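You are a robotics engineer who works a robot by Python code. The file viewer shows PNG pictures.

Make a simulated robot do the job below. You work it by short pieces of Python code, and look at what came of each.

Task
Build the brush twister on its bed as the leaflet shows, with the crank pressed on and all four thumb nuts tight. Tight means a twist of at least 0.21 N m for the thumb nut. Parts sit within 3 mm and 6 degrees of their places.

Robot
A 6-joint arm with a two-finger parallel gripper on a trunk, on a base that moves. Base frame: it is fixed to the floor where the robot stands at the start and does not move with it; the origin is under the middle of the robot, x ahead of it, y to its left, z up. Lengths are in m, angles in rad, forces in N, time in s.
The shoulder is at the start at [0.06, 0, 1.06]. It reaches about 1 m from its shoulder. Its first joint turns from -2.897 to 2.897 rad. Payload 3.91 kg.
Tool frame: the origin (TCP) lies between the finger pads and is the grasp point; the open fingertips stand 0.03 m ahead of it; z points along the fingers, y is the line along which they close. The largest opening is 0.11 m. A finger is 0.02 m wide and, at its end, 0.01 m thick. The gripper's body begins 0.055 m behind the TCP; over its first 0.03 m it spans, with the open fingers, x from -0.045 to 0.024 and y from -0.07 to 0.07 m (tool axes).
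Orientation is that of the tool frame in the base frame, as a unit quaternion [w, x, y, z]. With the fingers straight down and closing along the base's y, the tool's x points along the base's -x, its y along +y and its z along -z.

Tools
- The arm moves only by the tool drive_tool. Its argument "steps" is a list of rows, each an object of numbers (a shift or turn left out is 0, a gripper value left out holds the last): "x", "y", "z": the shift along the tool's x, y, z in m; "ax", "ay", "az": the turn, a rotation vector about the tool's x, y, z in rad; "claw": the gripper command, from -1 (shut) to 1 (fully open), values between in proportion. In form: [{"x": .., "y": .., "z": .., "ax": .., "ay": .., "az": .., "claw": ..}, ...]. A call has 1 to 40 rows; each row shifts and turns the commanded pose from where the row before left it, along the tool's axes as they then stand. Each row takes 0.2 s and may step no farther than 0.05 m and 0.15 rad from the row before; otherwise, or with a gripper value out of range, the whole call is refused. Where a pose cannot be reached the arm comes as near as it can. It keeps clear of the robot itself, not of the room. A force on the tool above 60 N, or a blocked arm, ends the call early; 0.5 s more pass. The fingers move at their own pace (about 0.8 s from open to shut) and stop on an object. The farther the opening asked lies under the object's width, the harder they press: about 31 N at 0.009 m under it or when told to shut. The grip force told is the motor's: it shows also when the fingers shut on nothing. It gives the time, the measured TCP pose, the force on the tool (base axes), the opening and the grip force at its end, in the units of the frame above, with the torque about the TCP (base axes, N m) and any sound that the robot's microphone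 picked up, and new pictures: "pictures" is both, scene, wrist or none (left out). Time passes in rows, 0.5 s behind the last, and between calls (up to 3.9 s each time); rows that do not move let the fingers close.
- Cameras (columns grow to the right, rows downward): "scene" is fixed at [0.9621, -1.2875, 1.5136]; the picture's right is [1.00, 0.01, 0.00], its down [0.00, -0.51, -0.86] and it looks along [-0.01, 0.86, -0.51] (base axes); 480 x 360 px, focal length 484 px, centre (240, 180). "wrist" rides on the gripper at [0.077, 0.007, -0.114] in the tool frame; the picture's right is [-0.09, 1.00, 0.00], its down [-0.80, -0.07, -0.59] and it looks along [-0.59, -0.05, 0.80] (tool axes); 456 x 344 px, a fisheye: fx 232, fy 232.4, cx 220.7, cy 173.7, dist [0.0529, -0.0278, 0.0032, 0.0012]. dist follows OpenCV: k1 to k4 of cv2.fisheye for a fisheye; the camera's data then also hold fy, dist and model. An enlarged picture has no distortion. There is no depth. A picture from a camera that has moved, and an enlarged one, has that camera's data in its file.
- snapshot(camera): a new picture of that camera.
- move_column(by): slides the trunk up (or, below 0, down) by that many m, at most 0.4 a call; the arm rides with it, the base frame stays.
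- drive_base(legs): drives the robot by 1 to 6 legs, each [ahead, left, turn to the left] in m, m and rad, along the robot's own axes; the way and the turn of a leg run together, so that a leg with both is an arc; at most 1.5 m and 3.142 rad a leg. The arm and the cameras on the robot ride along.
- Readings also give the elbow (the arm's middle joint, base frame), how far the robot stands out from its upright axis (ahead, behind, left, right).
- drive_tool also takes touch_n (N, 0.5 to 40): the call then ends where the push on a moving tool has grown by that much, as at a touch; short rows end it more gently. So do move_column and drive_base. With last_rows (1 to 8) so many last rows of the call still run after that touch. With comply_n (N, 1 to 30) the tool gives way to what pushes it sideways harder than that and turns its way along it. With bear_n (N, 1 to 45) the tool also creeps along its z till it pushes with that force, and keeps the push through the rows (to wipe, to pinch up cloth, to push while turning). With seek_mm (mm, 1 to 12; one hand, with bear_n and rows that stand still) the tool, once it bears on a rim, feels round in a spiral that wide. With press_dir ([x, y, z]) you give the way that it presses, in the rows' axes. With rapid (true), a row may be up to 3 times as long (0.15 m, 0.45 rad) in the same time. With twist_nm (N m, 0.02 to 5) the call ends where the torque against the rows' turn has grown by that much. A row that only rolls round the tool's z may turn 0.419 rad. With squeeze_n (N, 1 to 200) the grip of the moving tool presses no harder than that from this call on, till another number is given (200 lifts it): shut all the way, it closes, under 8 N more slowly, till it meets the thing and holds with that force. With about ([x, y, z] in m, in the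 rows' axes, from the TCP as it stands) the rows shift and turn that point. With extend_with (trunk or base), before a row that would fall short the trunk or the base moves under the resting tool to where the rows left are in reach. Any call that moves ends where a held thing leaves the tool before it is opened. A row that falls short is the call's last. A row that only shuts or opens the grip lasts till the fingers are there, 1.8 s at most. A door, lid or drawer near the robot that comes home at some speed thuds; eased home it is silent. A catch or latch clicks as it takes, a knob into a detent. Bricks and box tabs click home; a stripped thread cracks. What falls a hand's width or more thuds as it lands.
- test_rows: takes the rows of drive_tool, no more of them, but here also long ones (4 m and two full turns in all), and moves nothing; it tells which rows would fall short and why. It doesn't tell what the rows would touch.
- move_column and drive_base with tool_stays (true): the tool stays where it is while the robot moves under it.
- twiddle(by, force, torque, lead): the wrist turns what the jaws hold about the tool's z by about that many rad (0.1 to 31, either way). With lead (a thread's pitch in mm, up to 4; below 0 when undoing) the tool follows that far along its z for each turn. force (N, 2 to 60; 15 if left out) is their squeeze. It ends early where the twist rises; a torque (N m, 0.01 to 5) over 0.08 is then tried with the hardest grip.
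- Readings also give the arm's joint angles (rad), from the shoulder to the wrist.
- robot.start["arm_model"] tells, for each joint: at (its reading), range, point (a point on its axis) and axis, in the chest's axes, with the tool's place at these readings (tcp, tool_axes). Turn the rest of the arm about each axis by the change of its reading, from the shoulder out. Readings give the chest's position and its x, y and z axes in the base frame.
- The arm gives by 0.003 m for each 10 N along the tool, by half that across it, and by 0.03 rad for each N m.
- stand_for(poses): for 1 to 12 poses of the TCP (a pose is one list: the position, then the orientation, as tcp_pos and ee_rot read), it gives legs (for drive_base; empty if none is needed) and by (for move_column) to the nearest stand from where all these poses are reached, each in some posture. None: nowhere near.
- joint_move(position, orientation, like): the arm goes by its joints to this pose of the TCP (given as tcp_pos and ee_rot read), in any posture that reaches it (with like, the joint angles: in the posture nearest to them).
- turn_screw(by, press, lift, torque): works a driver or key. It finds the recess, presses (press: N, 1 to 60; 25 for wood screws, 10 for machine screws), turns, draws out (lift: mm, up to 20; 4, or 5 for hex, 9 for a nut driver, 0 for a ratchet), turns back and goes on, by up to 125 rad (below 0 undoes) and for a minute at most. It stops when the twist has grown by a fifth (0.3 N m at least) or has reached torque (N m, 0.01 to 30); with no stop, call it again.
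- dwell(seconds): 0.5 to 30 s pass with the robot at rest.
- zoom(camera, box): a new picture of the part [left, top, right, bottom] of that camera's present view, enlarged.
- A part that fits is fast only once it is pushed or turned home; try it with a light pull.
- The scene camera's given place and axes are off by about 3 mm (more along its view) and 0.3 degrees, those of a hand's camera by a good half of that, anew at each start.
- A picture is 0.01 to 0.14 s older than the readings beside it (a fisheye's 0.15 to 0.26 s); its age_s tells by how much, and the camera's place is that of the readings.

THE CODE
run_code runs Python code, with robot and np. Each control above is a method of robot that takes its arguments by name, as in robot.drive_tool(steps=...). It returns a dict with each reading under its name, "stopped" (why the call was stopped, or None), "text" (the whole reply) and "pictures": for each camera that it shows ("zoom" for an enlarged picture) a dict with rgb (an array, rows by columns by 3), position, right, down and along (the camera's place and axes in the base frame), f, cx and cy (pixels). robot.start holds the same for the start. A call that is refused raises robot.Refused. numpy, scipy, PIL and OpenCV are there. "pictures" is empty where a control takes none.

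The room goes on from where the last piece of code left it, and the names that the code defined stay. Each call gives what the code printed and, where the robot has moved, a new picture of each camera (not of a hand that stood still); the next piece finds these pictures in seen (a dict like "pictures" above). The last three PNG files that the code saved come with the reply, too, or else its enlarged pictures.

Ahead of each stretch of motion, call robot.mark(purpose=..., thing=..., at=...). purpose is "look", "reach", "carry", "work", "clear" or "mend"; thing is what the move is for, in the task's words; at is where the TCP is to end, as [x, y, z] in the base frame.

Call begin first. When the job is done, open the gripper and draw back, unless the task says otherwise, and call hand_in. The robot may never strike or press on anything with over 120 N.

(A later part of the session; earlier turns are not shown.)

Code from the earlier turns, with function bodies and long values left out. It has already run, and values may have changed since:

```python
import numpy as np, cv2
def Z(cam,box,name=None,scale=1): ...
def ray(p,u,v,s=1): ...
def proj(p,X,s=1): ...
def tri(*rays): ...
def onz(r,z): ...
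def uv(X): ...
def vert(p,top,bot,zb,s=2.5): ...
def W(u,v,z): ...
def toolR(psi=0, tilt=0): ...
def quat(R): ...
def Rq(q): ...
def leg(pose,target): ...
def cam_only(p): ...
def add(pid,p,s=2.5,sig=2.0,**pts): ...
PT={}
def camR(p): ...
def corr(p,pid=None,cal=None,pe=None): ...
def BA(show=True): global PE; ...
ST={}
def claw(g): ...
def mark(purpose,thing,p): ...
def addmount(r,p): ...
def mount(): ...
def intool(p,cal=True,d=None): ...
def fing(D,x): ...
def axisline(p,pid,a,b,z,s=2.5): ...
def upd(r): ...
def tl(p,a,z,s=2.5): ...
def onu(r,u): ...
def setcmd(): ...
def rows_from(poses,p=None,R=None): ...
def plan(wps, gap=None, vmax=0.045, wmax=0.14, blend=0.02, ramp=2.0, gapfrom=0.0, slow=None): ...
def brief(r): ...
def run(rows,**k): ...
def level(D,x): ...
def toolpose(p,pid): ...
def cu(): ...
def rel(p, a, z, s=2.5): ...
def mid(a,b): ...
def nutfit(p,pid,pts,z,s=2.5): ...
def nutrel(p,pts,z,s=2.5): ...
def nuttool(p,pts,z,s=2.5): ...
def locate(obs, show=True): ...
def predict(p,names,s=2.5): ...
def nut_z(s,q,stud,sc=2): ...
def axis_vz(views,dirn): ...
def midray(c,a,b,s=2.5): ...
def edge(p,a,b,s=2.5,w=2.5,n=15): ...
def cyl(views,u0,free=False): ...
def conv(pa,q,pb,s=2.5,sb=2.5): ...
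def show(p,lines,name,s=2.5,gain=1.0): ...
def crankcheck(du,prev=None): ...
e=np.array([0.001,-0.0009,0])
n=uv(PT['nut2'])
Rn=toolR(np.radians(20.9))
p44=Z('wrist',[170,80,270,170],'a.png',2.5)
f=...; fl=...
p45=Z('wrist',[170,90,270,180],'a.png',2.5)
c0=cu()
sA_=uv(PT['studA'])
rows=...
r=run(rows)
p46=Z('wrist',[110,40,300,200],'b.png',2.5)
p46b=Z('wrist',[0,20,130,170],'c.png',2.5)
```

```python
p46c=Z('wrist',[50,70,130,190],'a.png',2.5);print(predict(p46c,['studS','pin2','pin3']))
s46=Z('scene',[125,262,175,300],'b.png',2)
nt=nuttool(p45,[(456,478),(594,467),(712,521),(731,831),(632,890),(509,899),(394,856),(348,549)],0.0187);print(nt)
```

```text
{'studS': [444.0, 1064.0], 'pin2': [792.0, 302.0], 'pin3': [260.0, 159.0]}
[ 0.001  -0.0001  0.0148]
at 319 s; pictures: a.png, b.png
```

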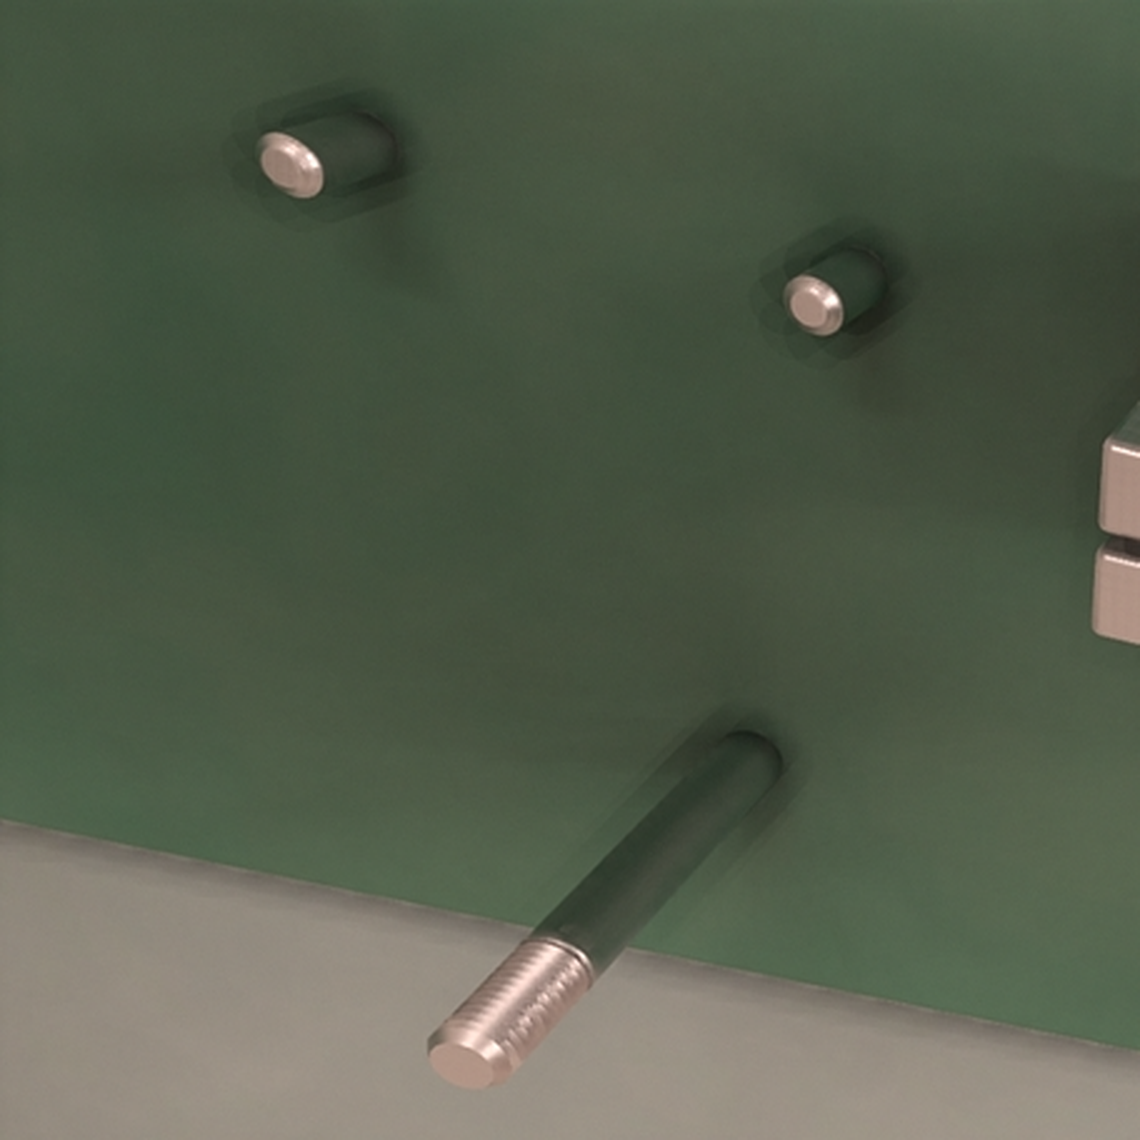

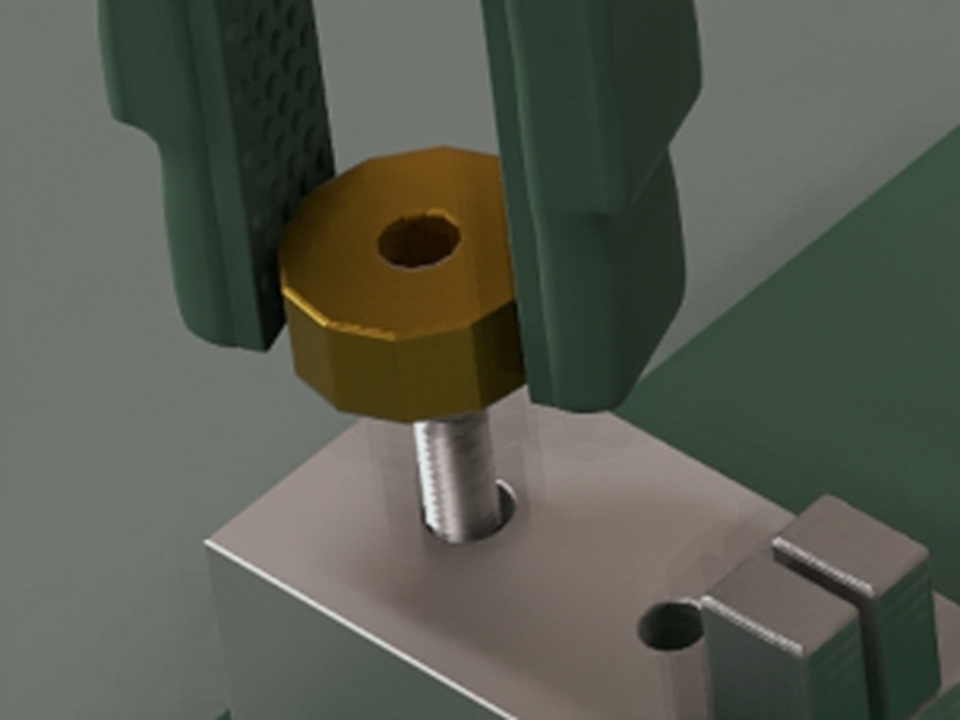

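```python
tp,tR=locate([(p46,2.5,dict(bedFL=(885,352),pin2=(38,434))),(p46c,2.5,dict(studS=(462,1067),pin2=(809,307),pin3=(284,165)))])
nb=np.array([nt[0],nt[1],0.0365]);d=uv(PT['studA'])-uv(tp+tR@nb);print(d*1e3)
print(proj(corr(s46),tp+tR@np.array([nt[0],nt[1],0.0187]),2),'seen (419,240)')
```

```text
located [ 0.9457 -0.015   0.8829] corr mm [ 1.49 -0.21  0.46] res [-0.2  0.1 -0.3  0.2  0.5 -0.5  0.4  0.1 -1.3  0.1]
[-1.4815  2.2447 -8.0543]
[421.5416 234.5693] seen (419,240)
at 319 s; pictures: none, as the robot has not moved
```

```python
c0=cu();e=np.array([d[0],d[1],0])
r=run(plan([(c0+e+[0,0,-0.006],None)],vmax=0.004,ramp=1))
p47=Z('wrist',[45,60,270,190],'a.png',2.5);print(predict(p47,['studS','pin2','pin3','bedFL']))
p47c=Z('wrist',[45,70,125,190],'b.png',2.5);print(predict(p47c,['studS','pin2','pin3']))
s47=Z('scene',[125,262,175,300],'c.png',2)
```

```text
t 320.3 uvz [ 0.9426 -0.013   0.8762] -cmd [ 0.7 -1.6  0.7] psi 21.01 lean -0.37 -0.12 F [-0.6 -0.8 -0.4] T [-0.01  0.01 -0.01] gap 0.0282 grip 31.0 j7 -0.712 stop None []
{'studS': [205.0, 879.0], 'pin2': [399.0, 459.0], 'pin3': [104.0, 380.0], 'bedFL': [1084.0, 393.0]}
{'studS': [444.0, 1086.0], 'pin2': [803.0, 307.0], 'pin3': [257.0, 160.0]}
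at 320 s; pictures: scene, wrist, a.png, b.png, c.png
```

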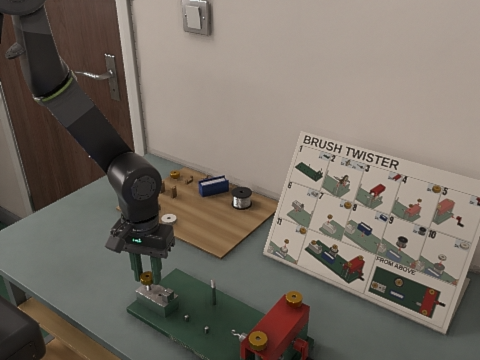

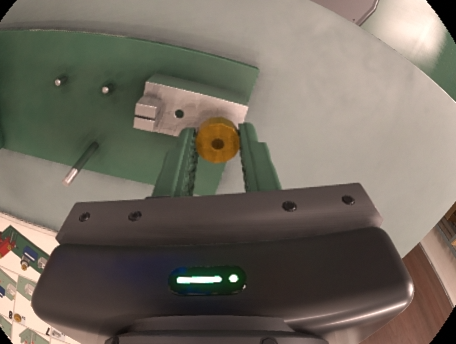

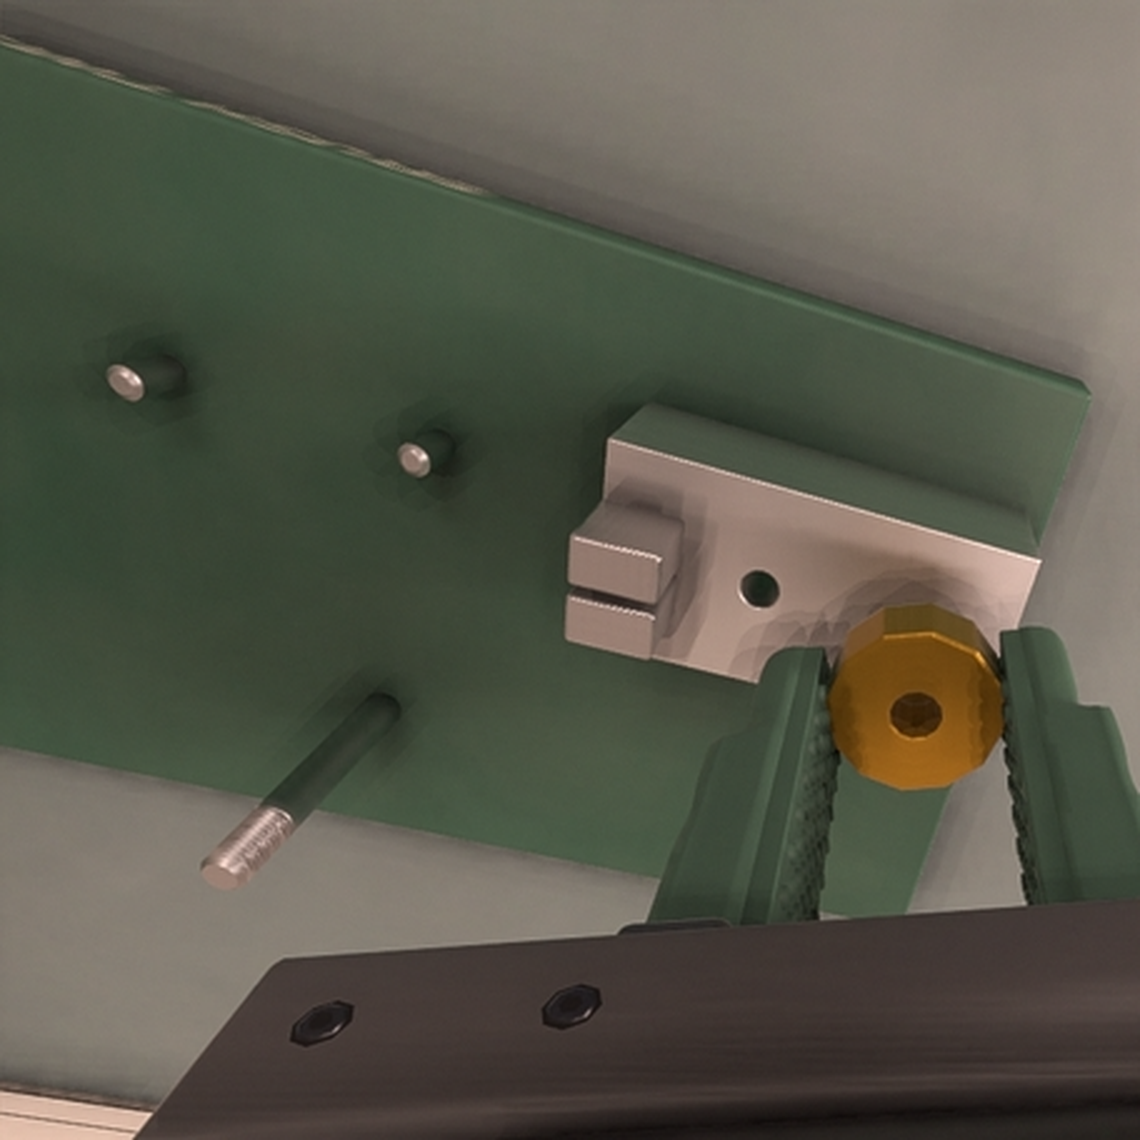

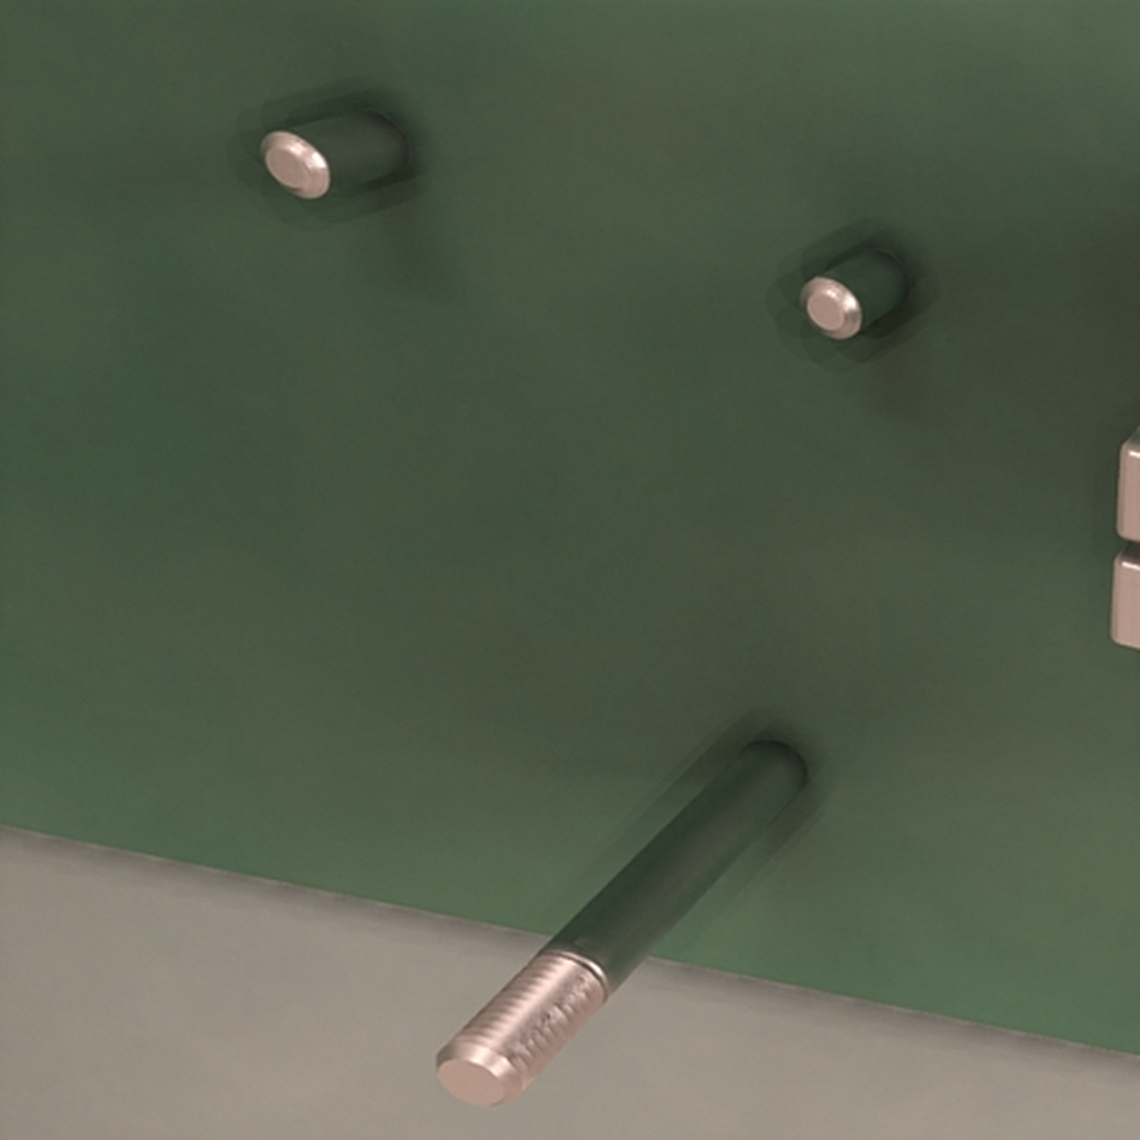

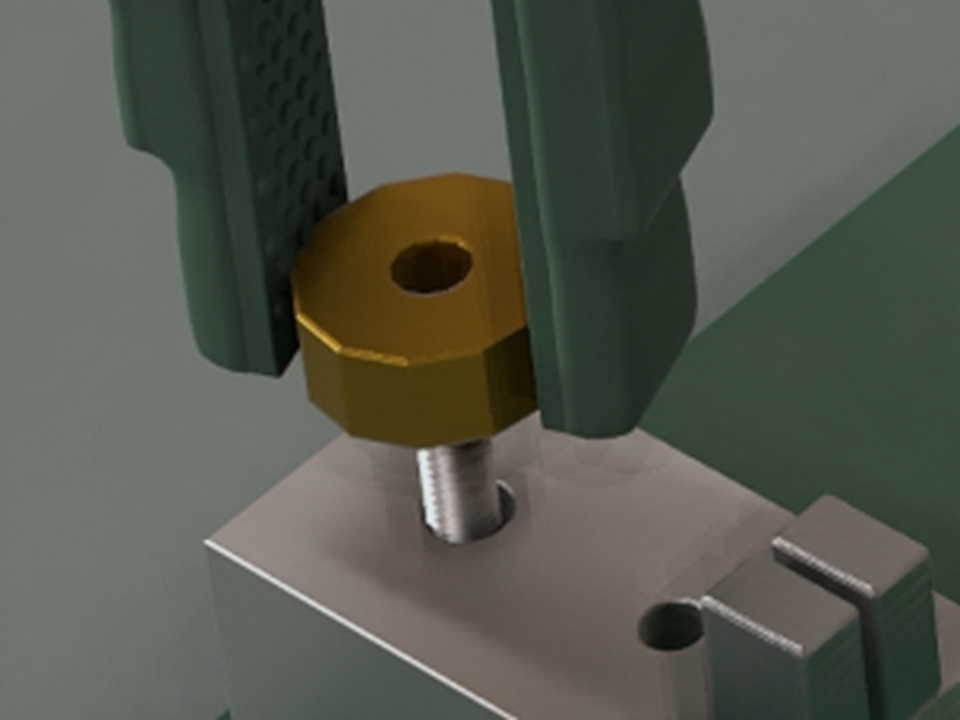

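```python
tp,tR=locate([(p47,2.5,dict(bedFL=(1090,395))),(p47c,2.5,dict(studS=(470,1083),pin2=(826,309),pin3=(287,165)))])
d=uv(PT['studA'])-uv(tp+tR@nb);print(d*1e3)
if np.abs(d[:2]).max()<0.0012:
    c0=cu();e=np.array([d[0],d[1],0])*0.7;mark('carry','thumb nut',(sA_[0],sA_[1],0.865))
    r=run(plan([(c0+e+[0,0,-0.001],None),(c0+e+[0,0,-0.016],None)],vmax=0.0035,ramp=1,blend=0.0005),touch_n=6)
    s48=Z('scene',[125,262,175,300],'c.png',2)
```

```text
located [ 0.9442 -0.0132  0.8774] corr mm [ 1.58 -0.18  1.21] res [ 0.4  0.2 -0.  -0.2 -0.1  0.4 -0.8 -0.2]
[-0.0097  0.4848 -2.5919]
t 321.9 uvz [ 0.9434 -0.0132  0.866 ] -cmd [ 1.4 -2.2  6.5] psi 21.01 lean -0.34 -0.07 F [ 1.4 -1.  -1.7] T [-0.   -0.05  0.01] gap 0.0282 grip 30.3 j7 -0.712 stop stopped in row 5: the force on the tool changed by as much as was asked; the commanded pose now lies on the row's line, as far along as the tool got ["stopped in row 5: the force on the tool changed by as much as was asked; the commanded pose now lies on the row's line, as far along as the tool got"]
  (cmd reset to measured)
at 322 s; pictures: scene, wrist, c.png
```

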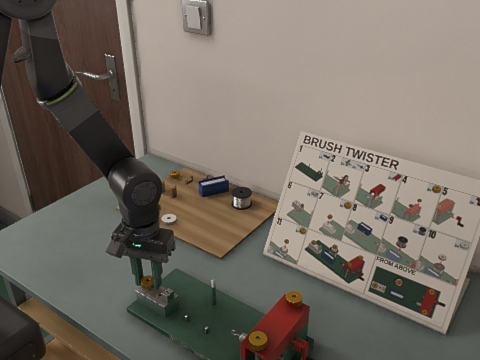

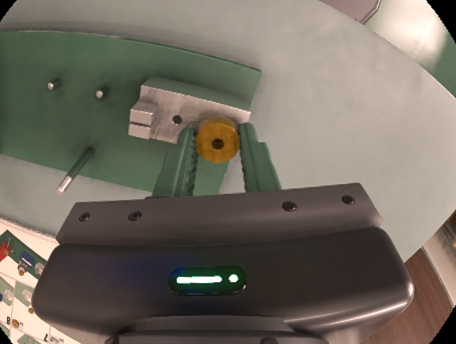

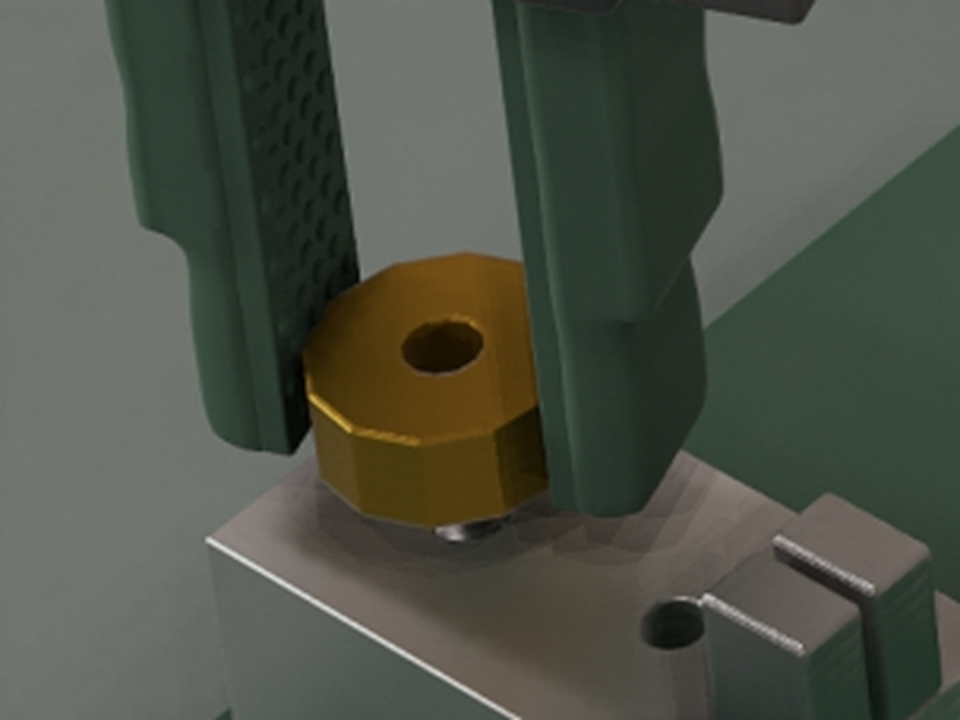

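```python
print(nut_z(s48,(442,346),'studA'))
c0=cu();mark('work','thumb nut',(sA_[0],sA_[1],0.861))
rows=[{'claw':claw(0.036)}]+plan([(c0+[0.0006,-0.0011,0],None)],vmax=0.002,ramp=1)
r=run(rows)
r=upd(robot.twiddle(by=31,force=15,torque=0.33,lead=1.25));brief(r);setcmd()
s49=Z('scene',[125,262,175,300],'a.png',2)
if r['stopped'] is None:
    r=upd(robot.twiddle(by=12,force=15,torque=0.33,lead=1.25));brief(r);setcmd()
    s50=Z('scene',[125,262,175,300],'b.png',2)
p50=Z('wrist',[170,90,270,180],'c.png',2)
```

```text
(np.float64(0.8462590456343206), [0.04, 0.04])
t 323.2 uvz [ 0.9434 -0.0133  0.8662] -cmd [-0.6  1.   0.2] psi 21.00 lean -0.36 -0.09 F [-0.3  0.8  0.3] T [ 0.    0.   -0.01] gap 0.0364 grip 0.0 j7 -0.714 stop None []
t 383.4 uvz [ 0.9446 -0.014   0.8626] -cmd [ 0.6  0.3 -3.4] psi -169.56 lean 0.35 0.49 F [-0.1  0.   0.3] T [0.   0.   0.01] gap 0.0446 grip 0.1 j7 2.63 stop None ['mean force: [0.05, 0.29, -0.53]', 'fingers rolled: 19.024', 'strokes: 7']
t 428.4 uvz [ 0.9432 -0.0137  0.8622] -cmd [-1.4  0.3 -0.4] psi -97.77 lean 1.02 0.06 F [-0.3 -0.1 -1.2] T [ 0.05  0.02 -0.02] gap 0.0443 grip 0.0 j7 1.419 stop the twist at the wrist rose to the torque asked for ['mean force: [0.24, -0.56, -0.54]', 'fingers rolled: 7.854', 'strokes: 5', 'stopped: the twist at the wrist rose to the torque asked for']
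at 428 s; pictures: scene, wrist, a.png, b.png, c.png
```

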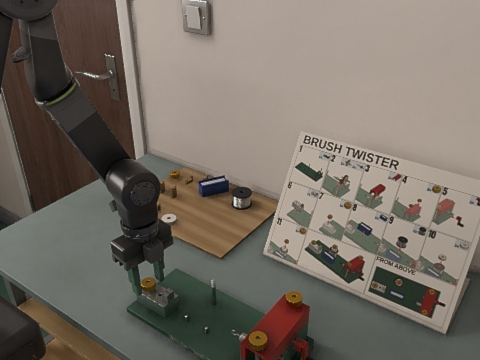

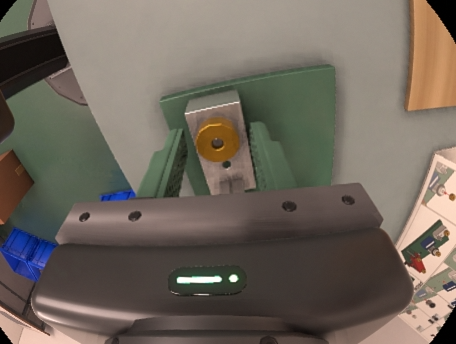

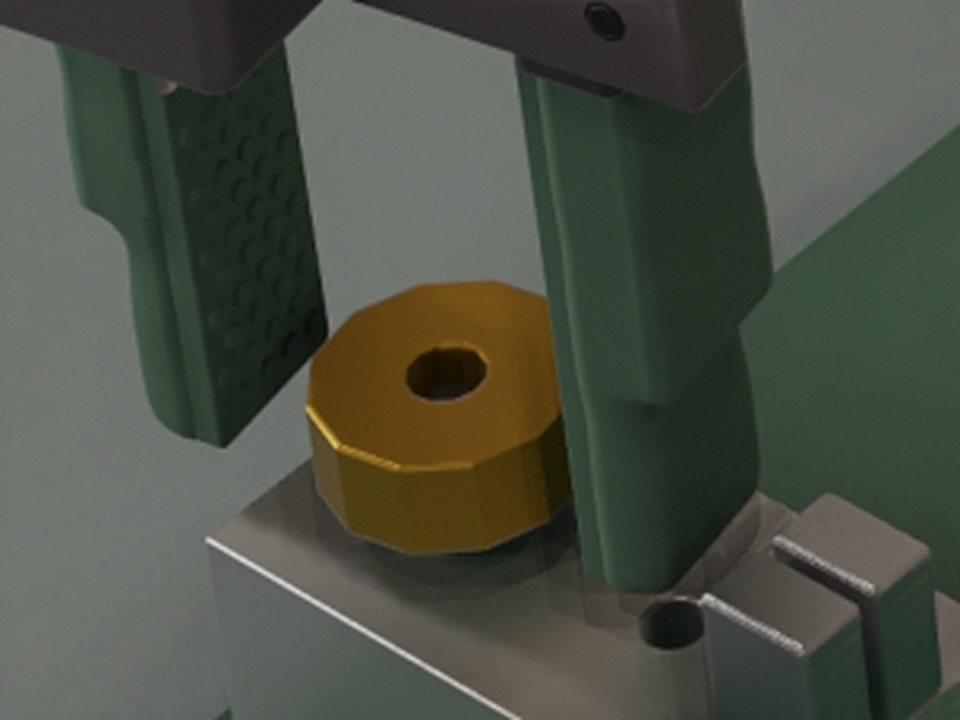

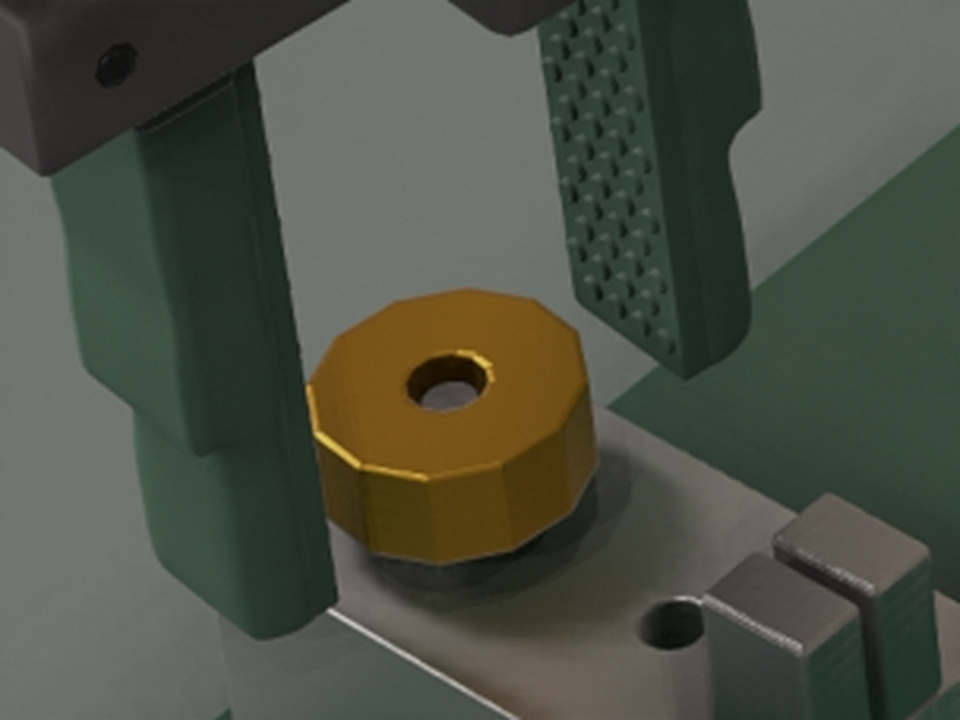

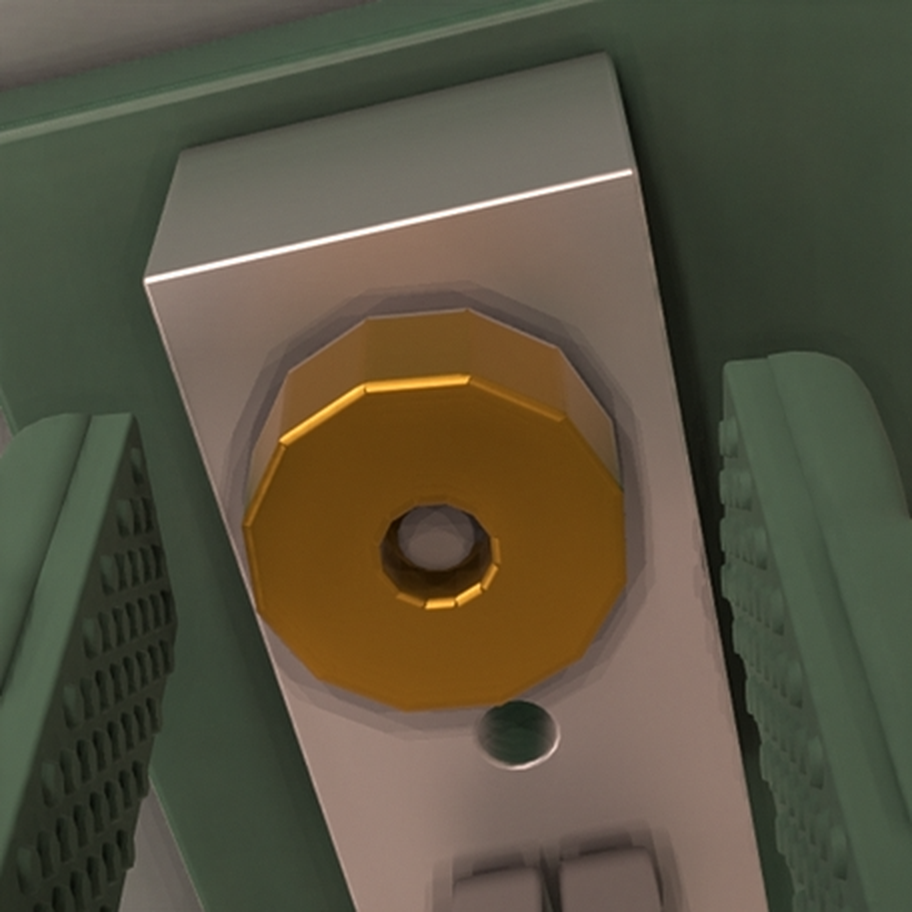

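```python
import inspect
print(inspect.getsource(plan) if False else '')
r=robot.snapshot(camera='scene')
p=r['pictures']['scene']
for n,X in dict(tr=W(0.7815,0.402,0.8237),sp=W(0.8828,0.3956,0.826),wa=W(0.776,0.2222,0.7956),n1=W(0.6376,0.3984,0.804),lf=W(1.15,0.35,0.9),pin=W(1.07,-0.0136,0.80)).items():
    print(n,proj(p,X))
from PIL import Image
Image.fromarray(p['rgb']).resize((1440,1080),Image.LANCZOS).save('sc.png')
print(nut_z(s50,(447,382),'studA',sc=2))
```

```text
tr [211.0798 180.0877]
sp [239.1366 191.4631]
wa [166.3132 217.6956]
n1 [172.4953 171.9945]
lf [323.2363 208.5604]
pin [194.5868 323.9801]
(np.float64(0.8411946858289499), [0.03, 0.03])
at 428 s; pictures: sc.png
```

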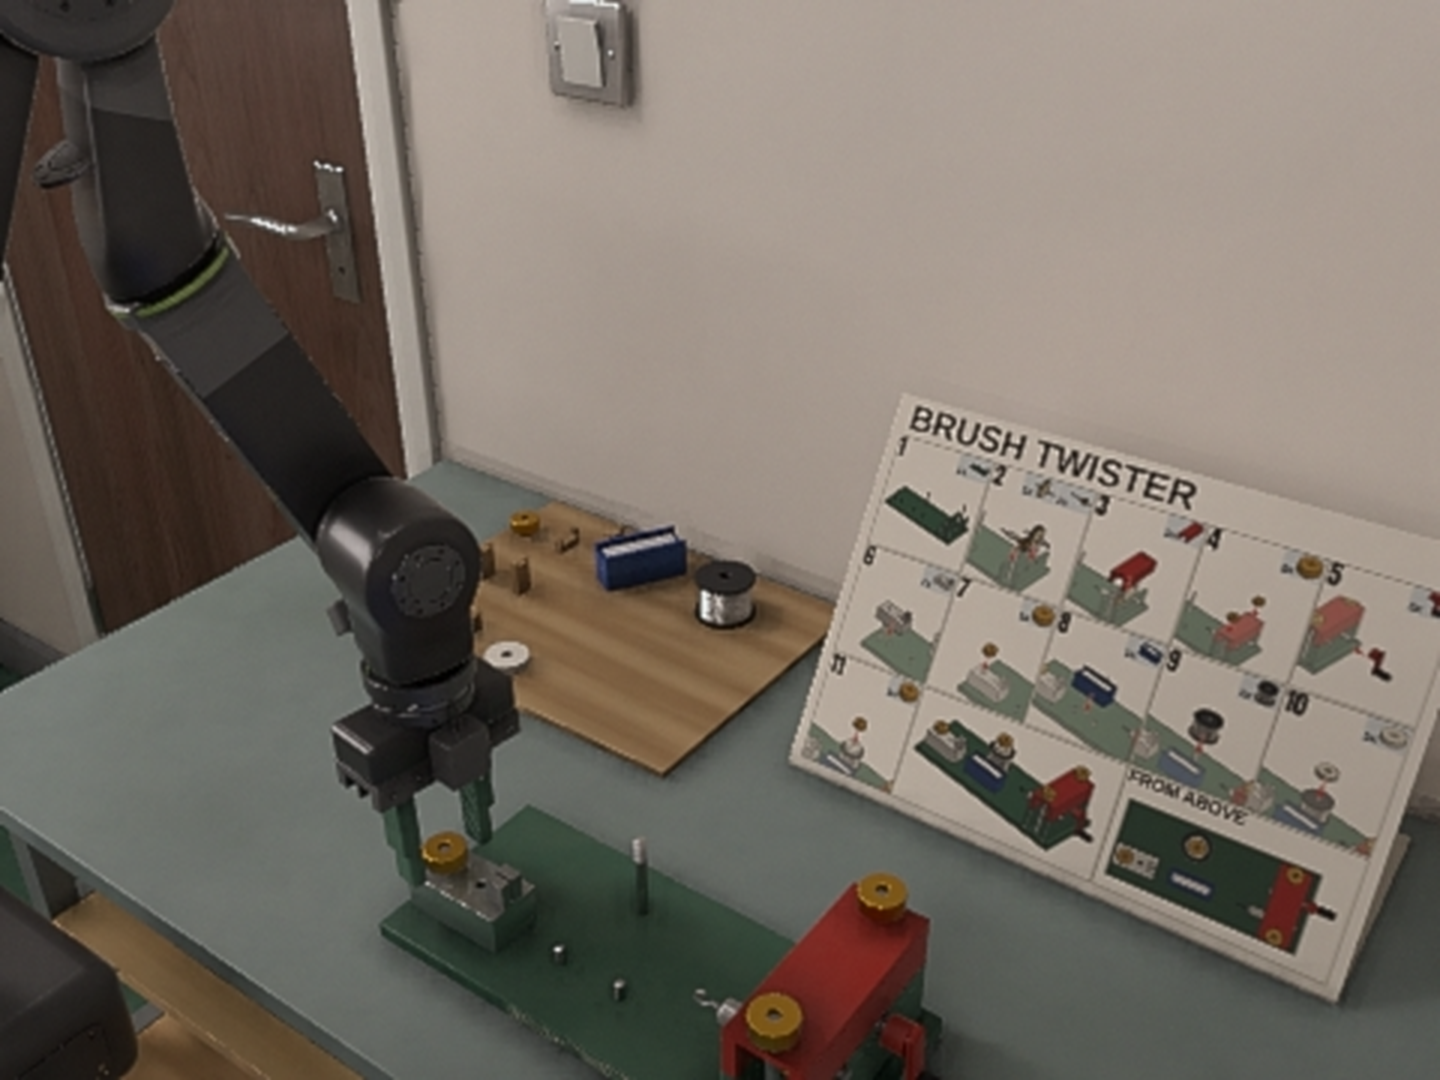

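```python
z1=Z('scene',[185,160,265,220],'a.png',2)
z2=Z('scene',[335,195,480,304],'b.png',3)
z3=Z('scene',[255,200,385,298],'c.png',3)
print(z1['rgb'].shape)
```

```text
(360, 480, 3)
at 428 s; pictures: a.png, b.png, c.png
```

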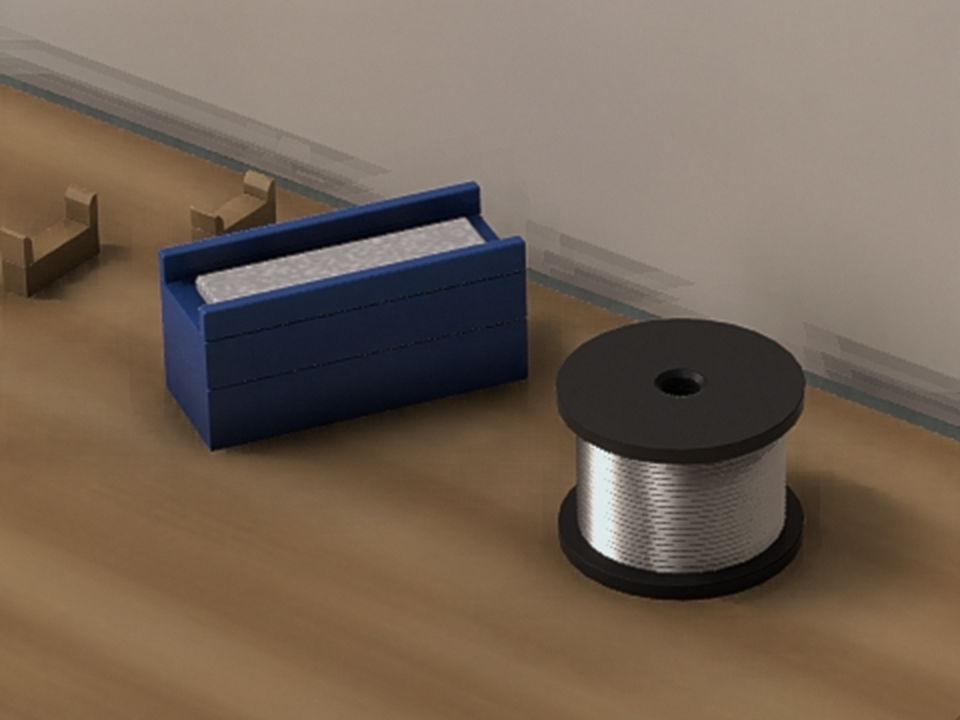

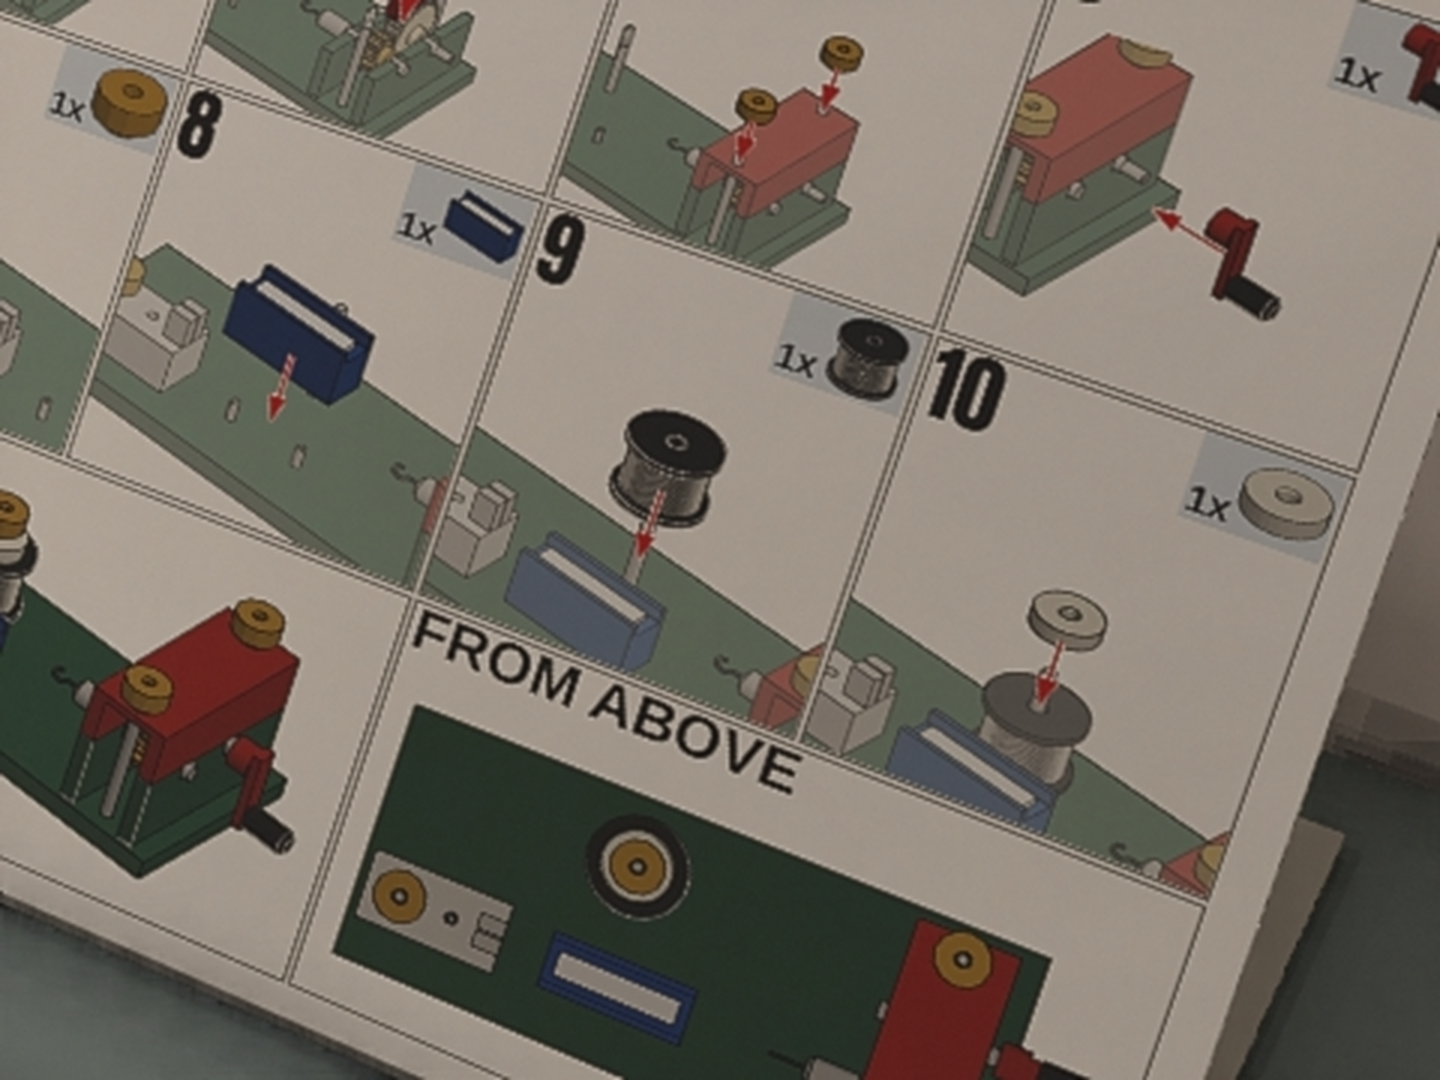

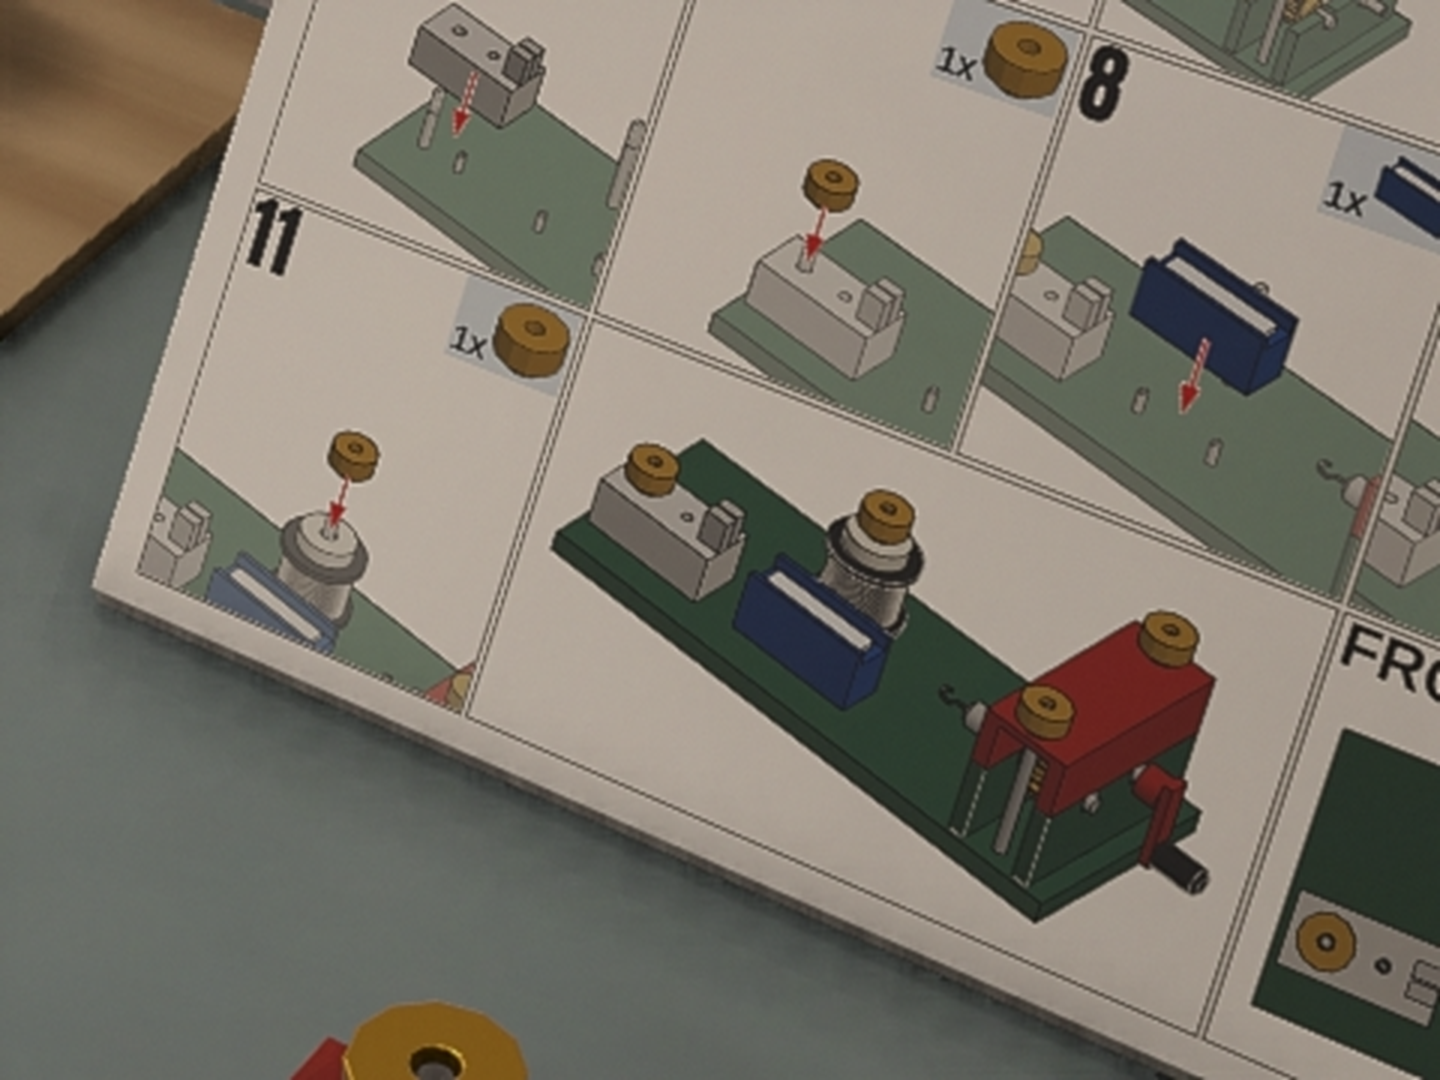

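```python
import cv2
src=np.array([(398,896),(637,866),(415,705),(334,953),(1051,959)],float)
dst=np.array([uv(PT[k])[:2] for k in ['studA','studS','bedBL','bedFL','bedBR']])
H,_=cv2.findHomography(src,dst)
def hh(q):
    a=H@np.array([*q,1]);return a[:2]/a[2]
print([ (hh(s)-d).round(4) for s,d in zip(src,dst)])
cs=[hh(q) for q in [(556,932),(698,990),(682,1044),(538,985)]]
print(np.round(cs,4),np.mean(cs,0), hh((962,959)),uv(PT['studR']))
zz=Z('scene',[80,150,240,300],'a.png',2)
img=cv2.resize(zz['rgb'],None,fx=2.5,fy=2.5,interpolation=cv2.INTER_CUBIC)
zc=corr(zz,'s') if False else zz
def T(x,y,z): return ST['p']+ST['R']@np.array([x,y,z])
for z in (-0.055,-0.085,-0.115):
    P=[T(-0.045,-0.073,z),T(-0.045,0.073,z),T(0.024,0.073,z),T(0.024,-0.073,z)]
    q=np.array([proj(zc,X) for X in P])*2.5
    cv2.polylines(img,[q.astype(np.int32)],True,(255,255,0),1)
q=proj(zc,T(0.077,0.007,-0.114))*2.5;cv2.circle(img,tuple(q.astype(int)),6,(255,0,0),2)
Image.fromarray(img).save('a.png')
print(toolR(np.radians(-30),np.radians(10)))
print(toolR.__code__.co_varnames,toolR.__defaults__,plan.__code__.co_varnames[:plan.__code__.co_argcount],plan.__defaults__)
print(toolR(-30,10))
```

```text
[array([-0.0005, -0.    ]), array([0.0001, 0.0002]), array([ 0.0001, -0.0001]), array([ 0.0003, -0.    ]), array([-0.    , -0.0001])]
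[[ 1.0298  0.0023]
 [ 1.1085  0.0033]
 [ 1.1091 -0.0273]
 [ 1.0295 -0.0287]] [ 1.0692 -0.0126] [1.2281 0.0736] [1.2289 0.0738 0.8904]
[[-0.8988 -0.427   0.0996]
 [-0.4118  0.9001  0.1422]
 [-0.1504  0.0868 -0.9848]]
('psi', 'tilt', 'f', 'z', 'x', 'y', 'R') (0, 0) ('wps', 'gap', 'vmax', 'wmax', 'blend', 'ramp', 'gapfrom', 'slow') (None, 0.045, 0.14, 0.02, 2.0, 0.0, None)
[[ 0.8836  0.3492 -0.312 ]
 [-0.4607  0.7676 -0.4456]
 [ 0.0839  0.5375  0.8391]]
at 428 s; pictures: a.png
```

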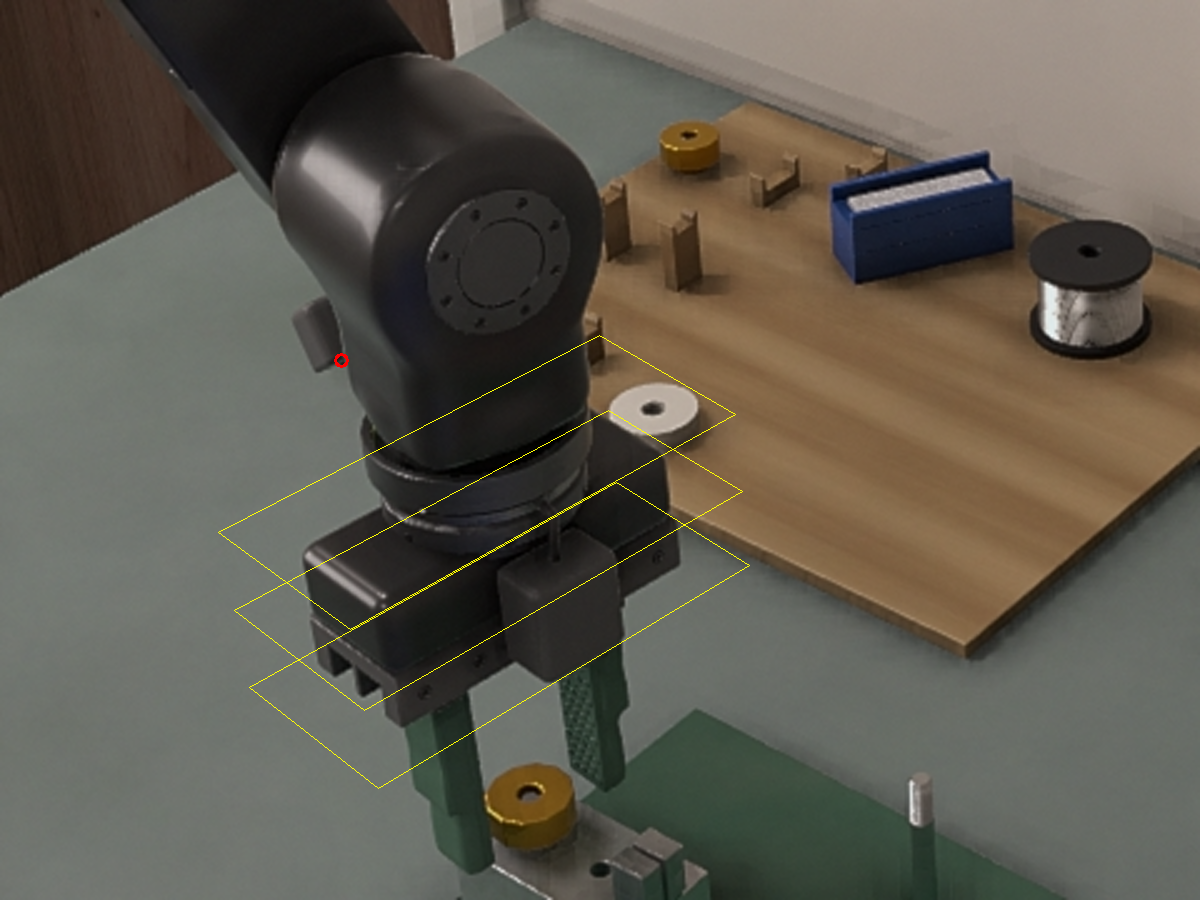

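```python
c=corr(z1,'s')
for n,q,z in [('cr2',(260,178),0.802),('cr2b',(206,212),0.802),('t1',(161,250),0.8237),('t2',(472,183),0.8237),('t3',(525,240),0.8237),('t4',(204,310),0.8237),('tb',(212,449),0.7867),('tb2',(527,377),0.7867),('sp',(680,381),0.826)]:
    print(n,uv(onz(c,np.array(q)/2,z)).round(4))
Rt=toolR(np.radians(-30.7),0)
mark('reach','blue trough',(0.7815,0.402,0.866))
c0=cu()
rows=plan([((c0[0],c0[1],0.905),None),((0.80,0.36,0.915),Rt),((0.7815,0.402,0.866),Rt)],gap=0.052,gapfrom=0.3)
print(len(rows)); print(robot.test_rows(steps=rows)['text'][:300])
```

```text
Traceback (most recent call last):
  File "code101", line 3, in <module>
    print(n,uv(onz(c,np.array(q)/2,z)).round(4))
               ~~~^^^^^^^^^^^^^^^^^^^
TypeError: onz() takes 2 positional arguments but 3 were given
at 428 s; pictures: none, as the robot has not moved
```

```python
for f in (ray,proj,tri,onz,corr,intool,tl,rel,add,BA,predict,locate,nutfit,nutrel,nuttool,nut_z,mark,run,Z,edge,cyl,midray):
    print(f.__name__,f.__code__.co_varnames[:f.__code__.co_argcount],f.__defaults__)
c=corr(z1,'s')
for n,q,z in [('cr2',(260,178),0.802),('cr2b',(206,212),0.802),('t1',(161,250),0.8237),('t2',(472,183),0.8237),('t3',(525,240),0.8237),('t4',(204,310),0.8237),('tb',(212,449),0.7867),('tb2',(527,377),0.7867),('sp',(680,381),0.826)]:
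    print(n,uv(onz(ray(c,*(np.array(q)/2)),z)).round(4))
```

```text
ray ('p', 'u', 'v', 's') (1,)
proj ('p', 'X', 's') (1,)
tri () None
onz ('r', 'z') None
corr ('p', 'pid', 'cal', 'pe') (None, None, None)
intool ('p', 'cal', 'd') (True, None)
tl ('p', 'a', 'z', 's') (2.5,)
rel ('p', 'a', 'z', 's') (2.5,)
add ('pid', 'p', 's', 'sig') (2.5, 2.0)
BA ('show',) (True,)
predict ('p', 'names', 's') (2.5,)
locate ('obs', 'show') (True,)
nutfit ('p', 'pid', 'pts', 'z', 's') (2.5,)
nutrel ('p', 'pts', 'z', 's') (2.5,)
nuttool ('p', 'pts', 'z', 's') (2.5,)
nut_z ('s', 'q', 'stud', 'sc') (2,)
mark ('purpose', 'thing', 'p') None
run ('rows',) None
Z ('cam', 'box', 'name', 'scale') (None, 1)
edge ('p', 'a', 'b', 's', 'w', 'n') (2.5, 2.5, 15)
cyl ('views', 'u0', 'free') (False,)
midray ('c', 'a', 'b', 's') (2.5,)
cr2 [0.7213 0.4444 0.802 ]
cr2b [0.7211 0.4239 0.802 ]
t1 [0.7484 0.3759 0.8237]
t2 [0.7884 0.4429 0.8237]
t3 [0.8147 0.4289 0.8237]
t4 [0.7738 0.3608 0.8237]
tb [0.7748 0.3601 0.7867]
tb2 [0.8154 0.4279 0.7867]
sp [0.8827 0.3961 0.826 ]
at 428 s; pictures: none, as the robot has not moved
```

```python
Rt=toolR(np.radians(-30.7),0)
mark('reach','blue trough',(0.7815,0.402,0.866))
c0=cu()
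rows=plan([((c0[0],c0[1],0.905),None),((0.79,0.375,0.91),Rt),((0.7815,0.402,0.866),Rt)],gap=0.050,gapfrom=0.3)
print(len(rows)); t=robot.test_rows(steps=rows)['text'];print(t[:300])
r=run(rows)
p=Z('wrist',[140,60,300,220],'a.png',2.5); w60=p
s60=Z('scene',[165,130,265,205],'b.png',2)
```

```text
13
every row is in reach
t 431.4 uvz [0.7801 0.4018 0.8663] -cmd [-1.4 -0.2  0.3] psi -30.69 lean 0.20 -0.29 F [0.  0.1 0.8] T [-0.   -0.03  0.01] gap 0.0502 grip 0.1 j7 0.607 stop None []
at 431 s; pictures: scene, wrist, a.png, b.png
```

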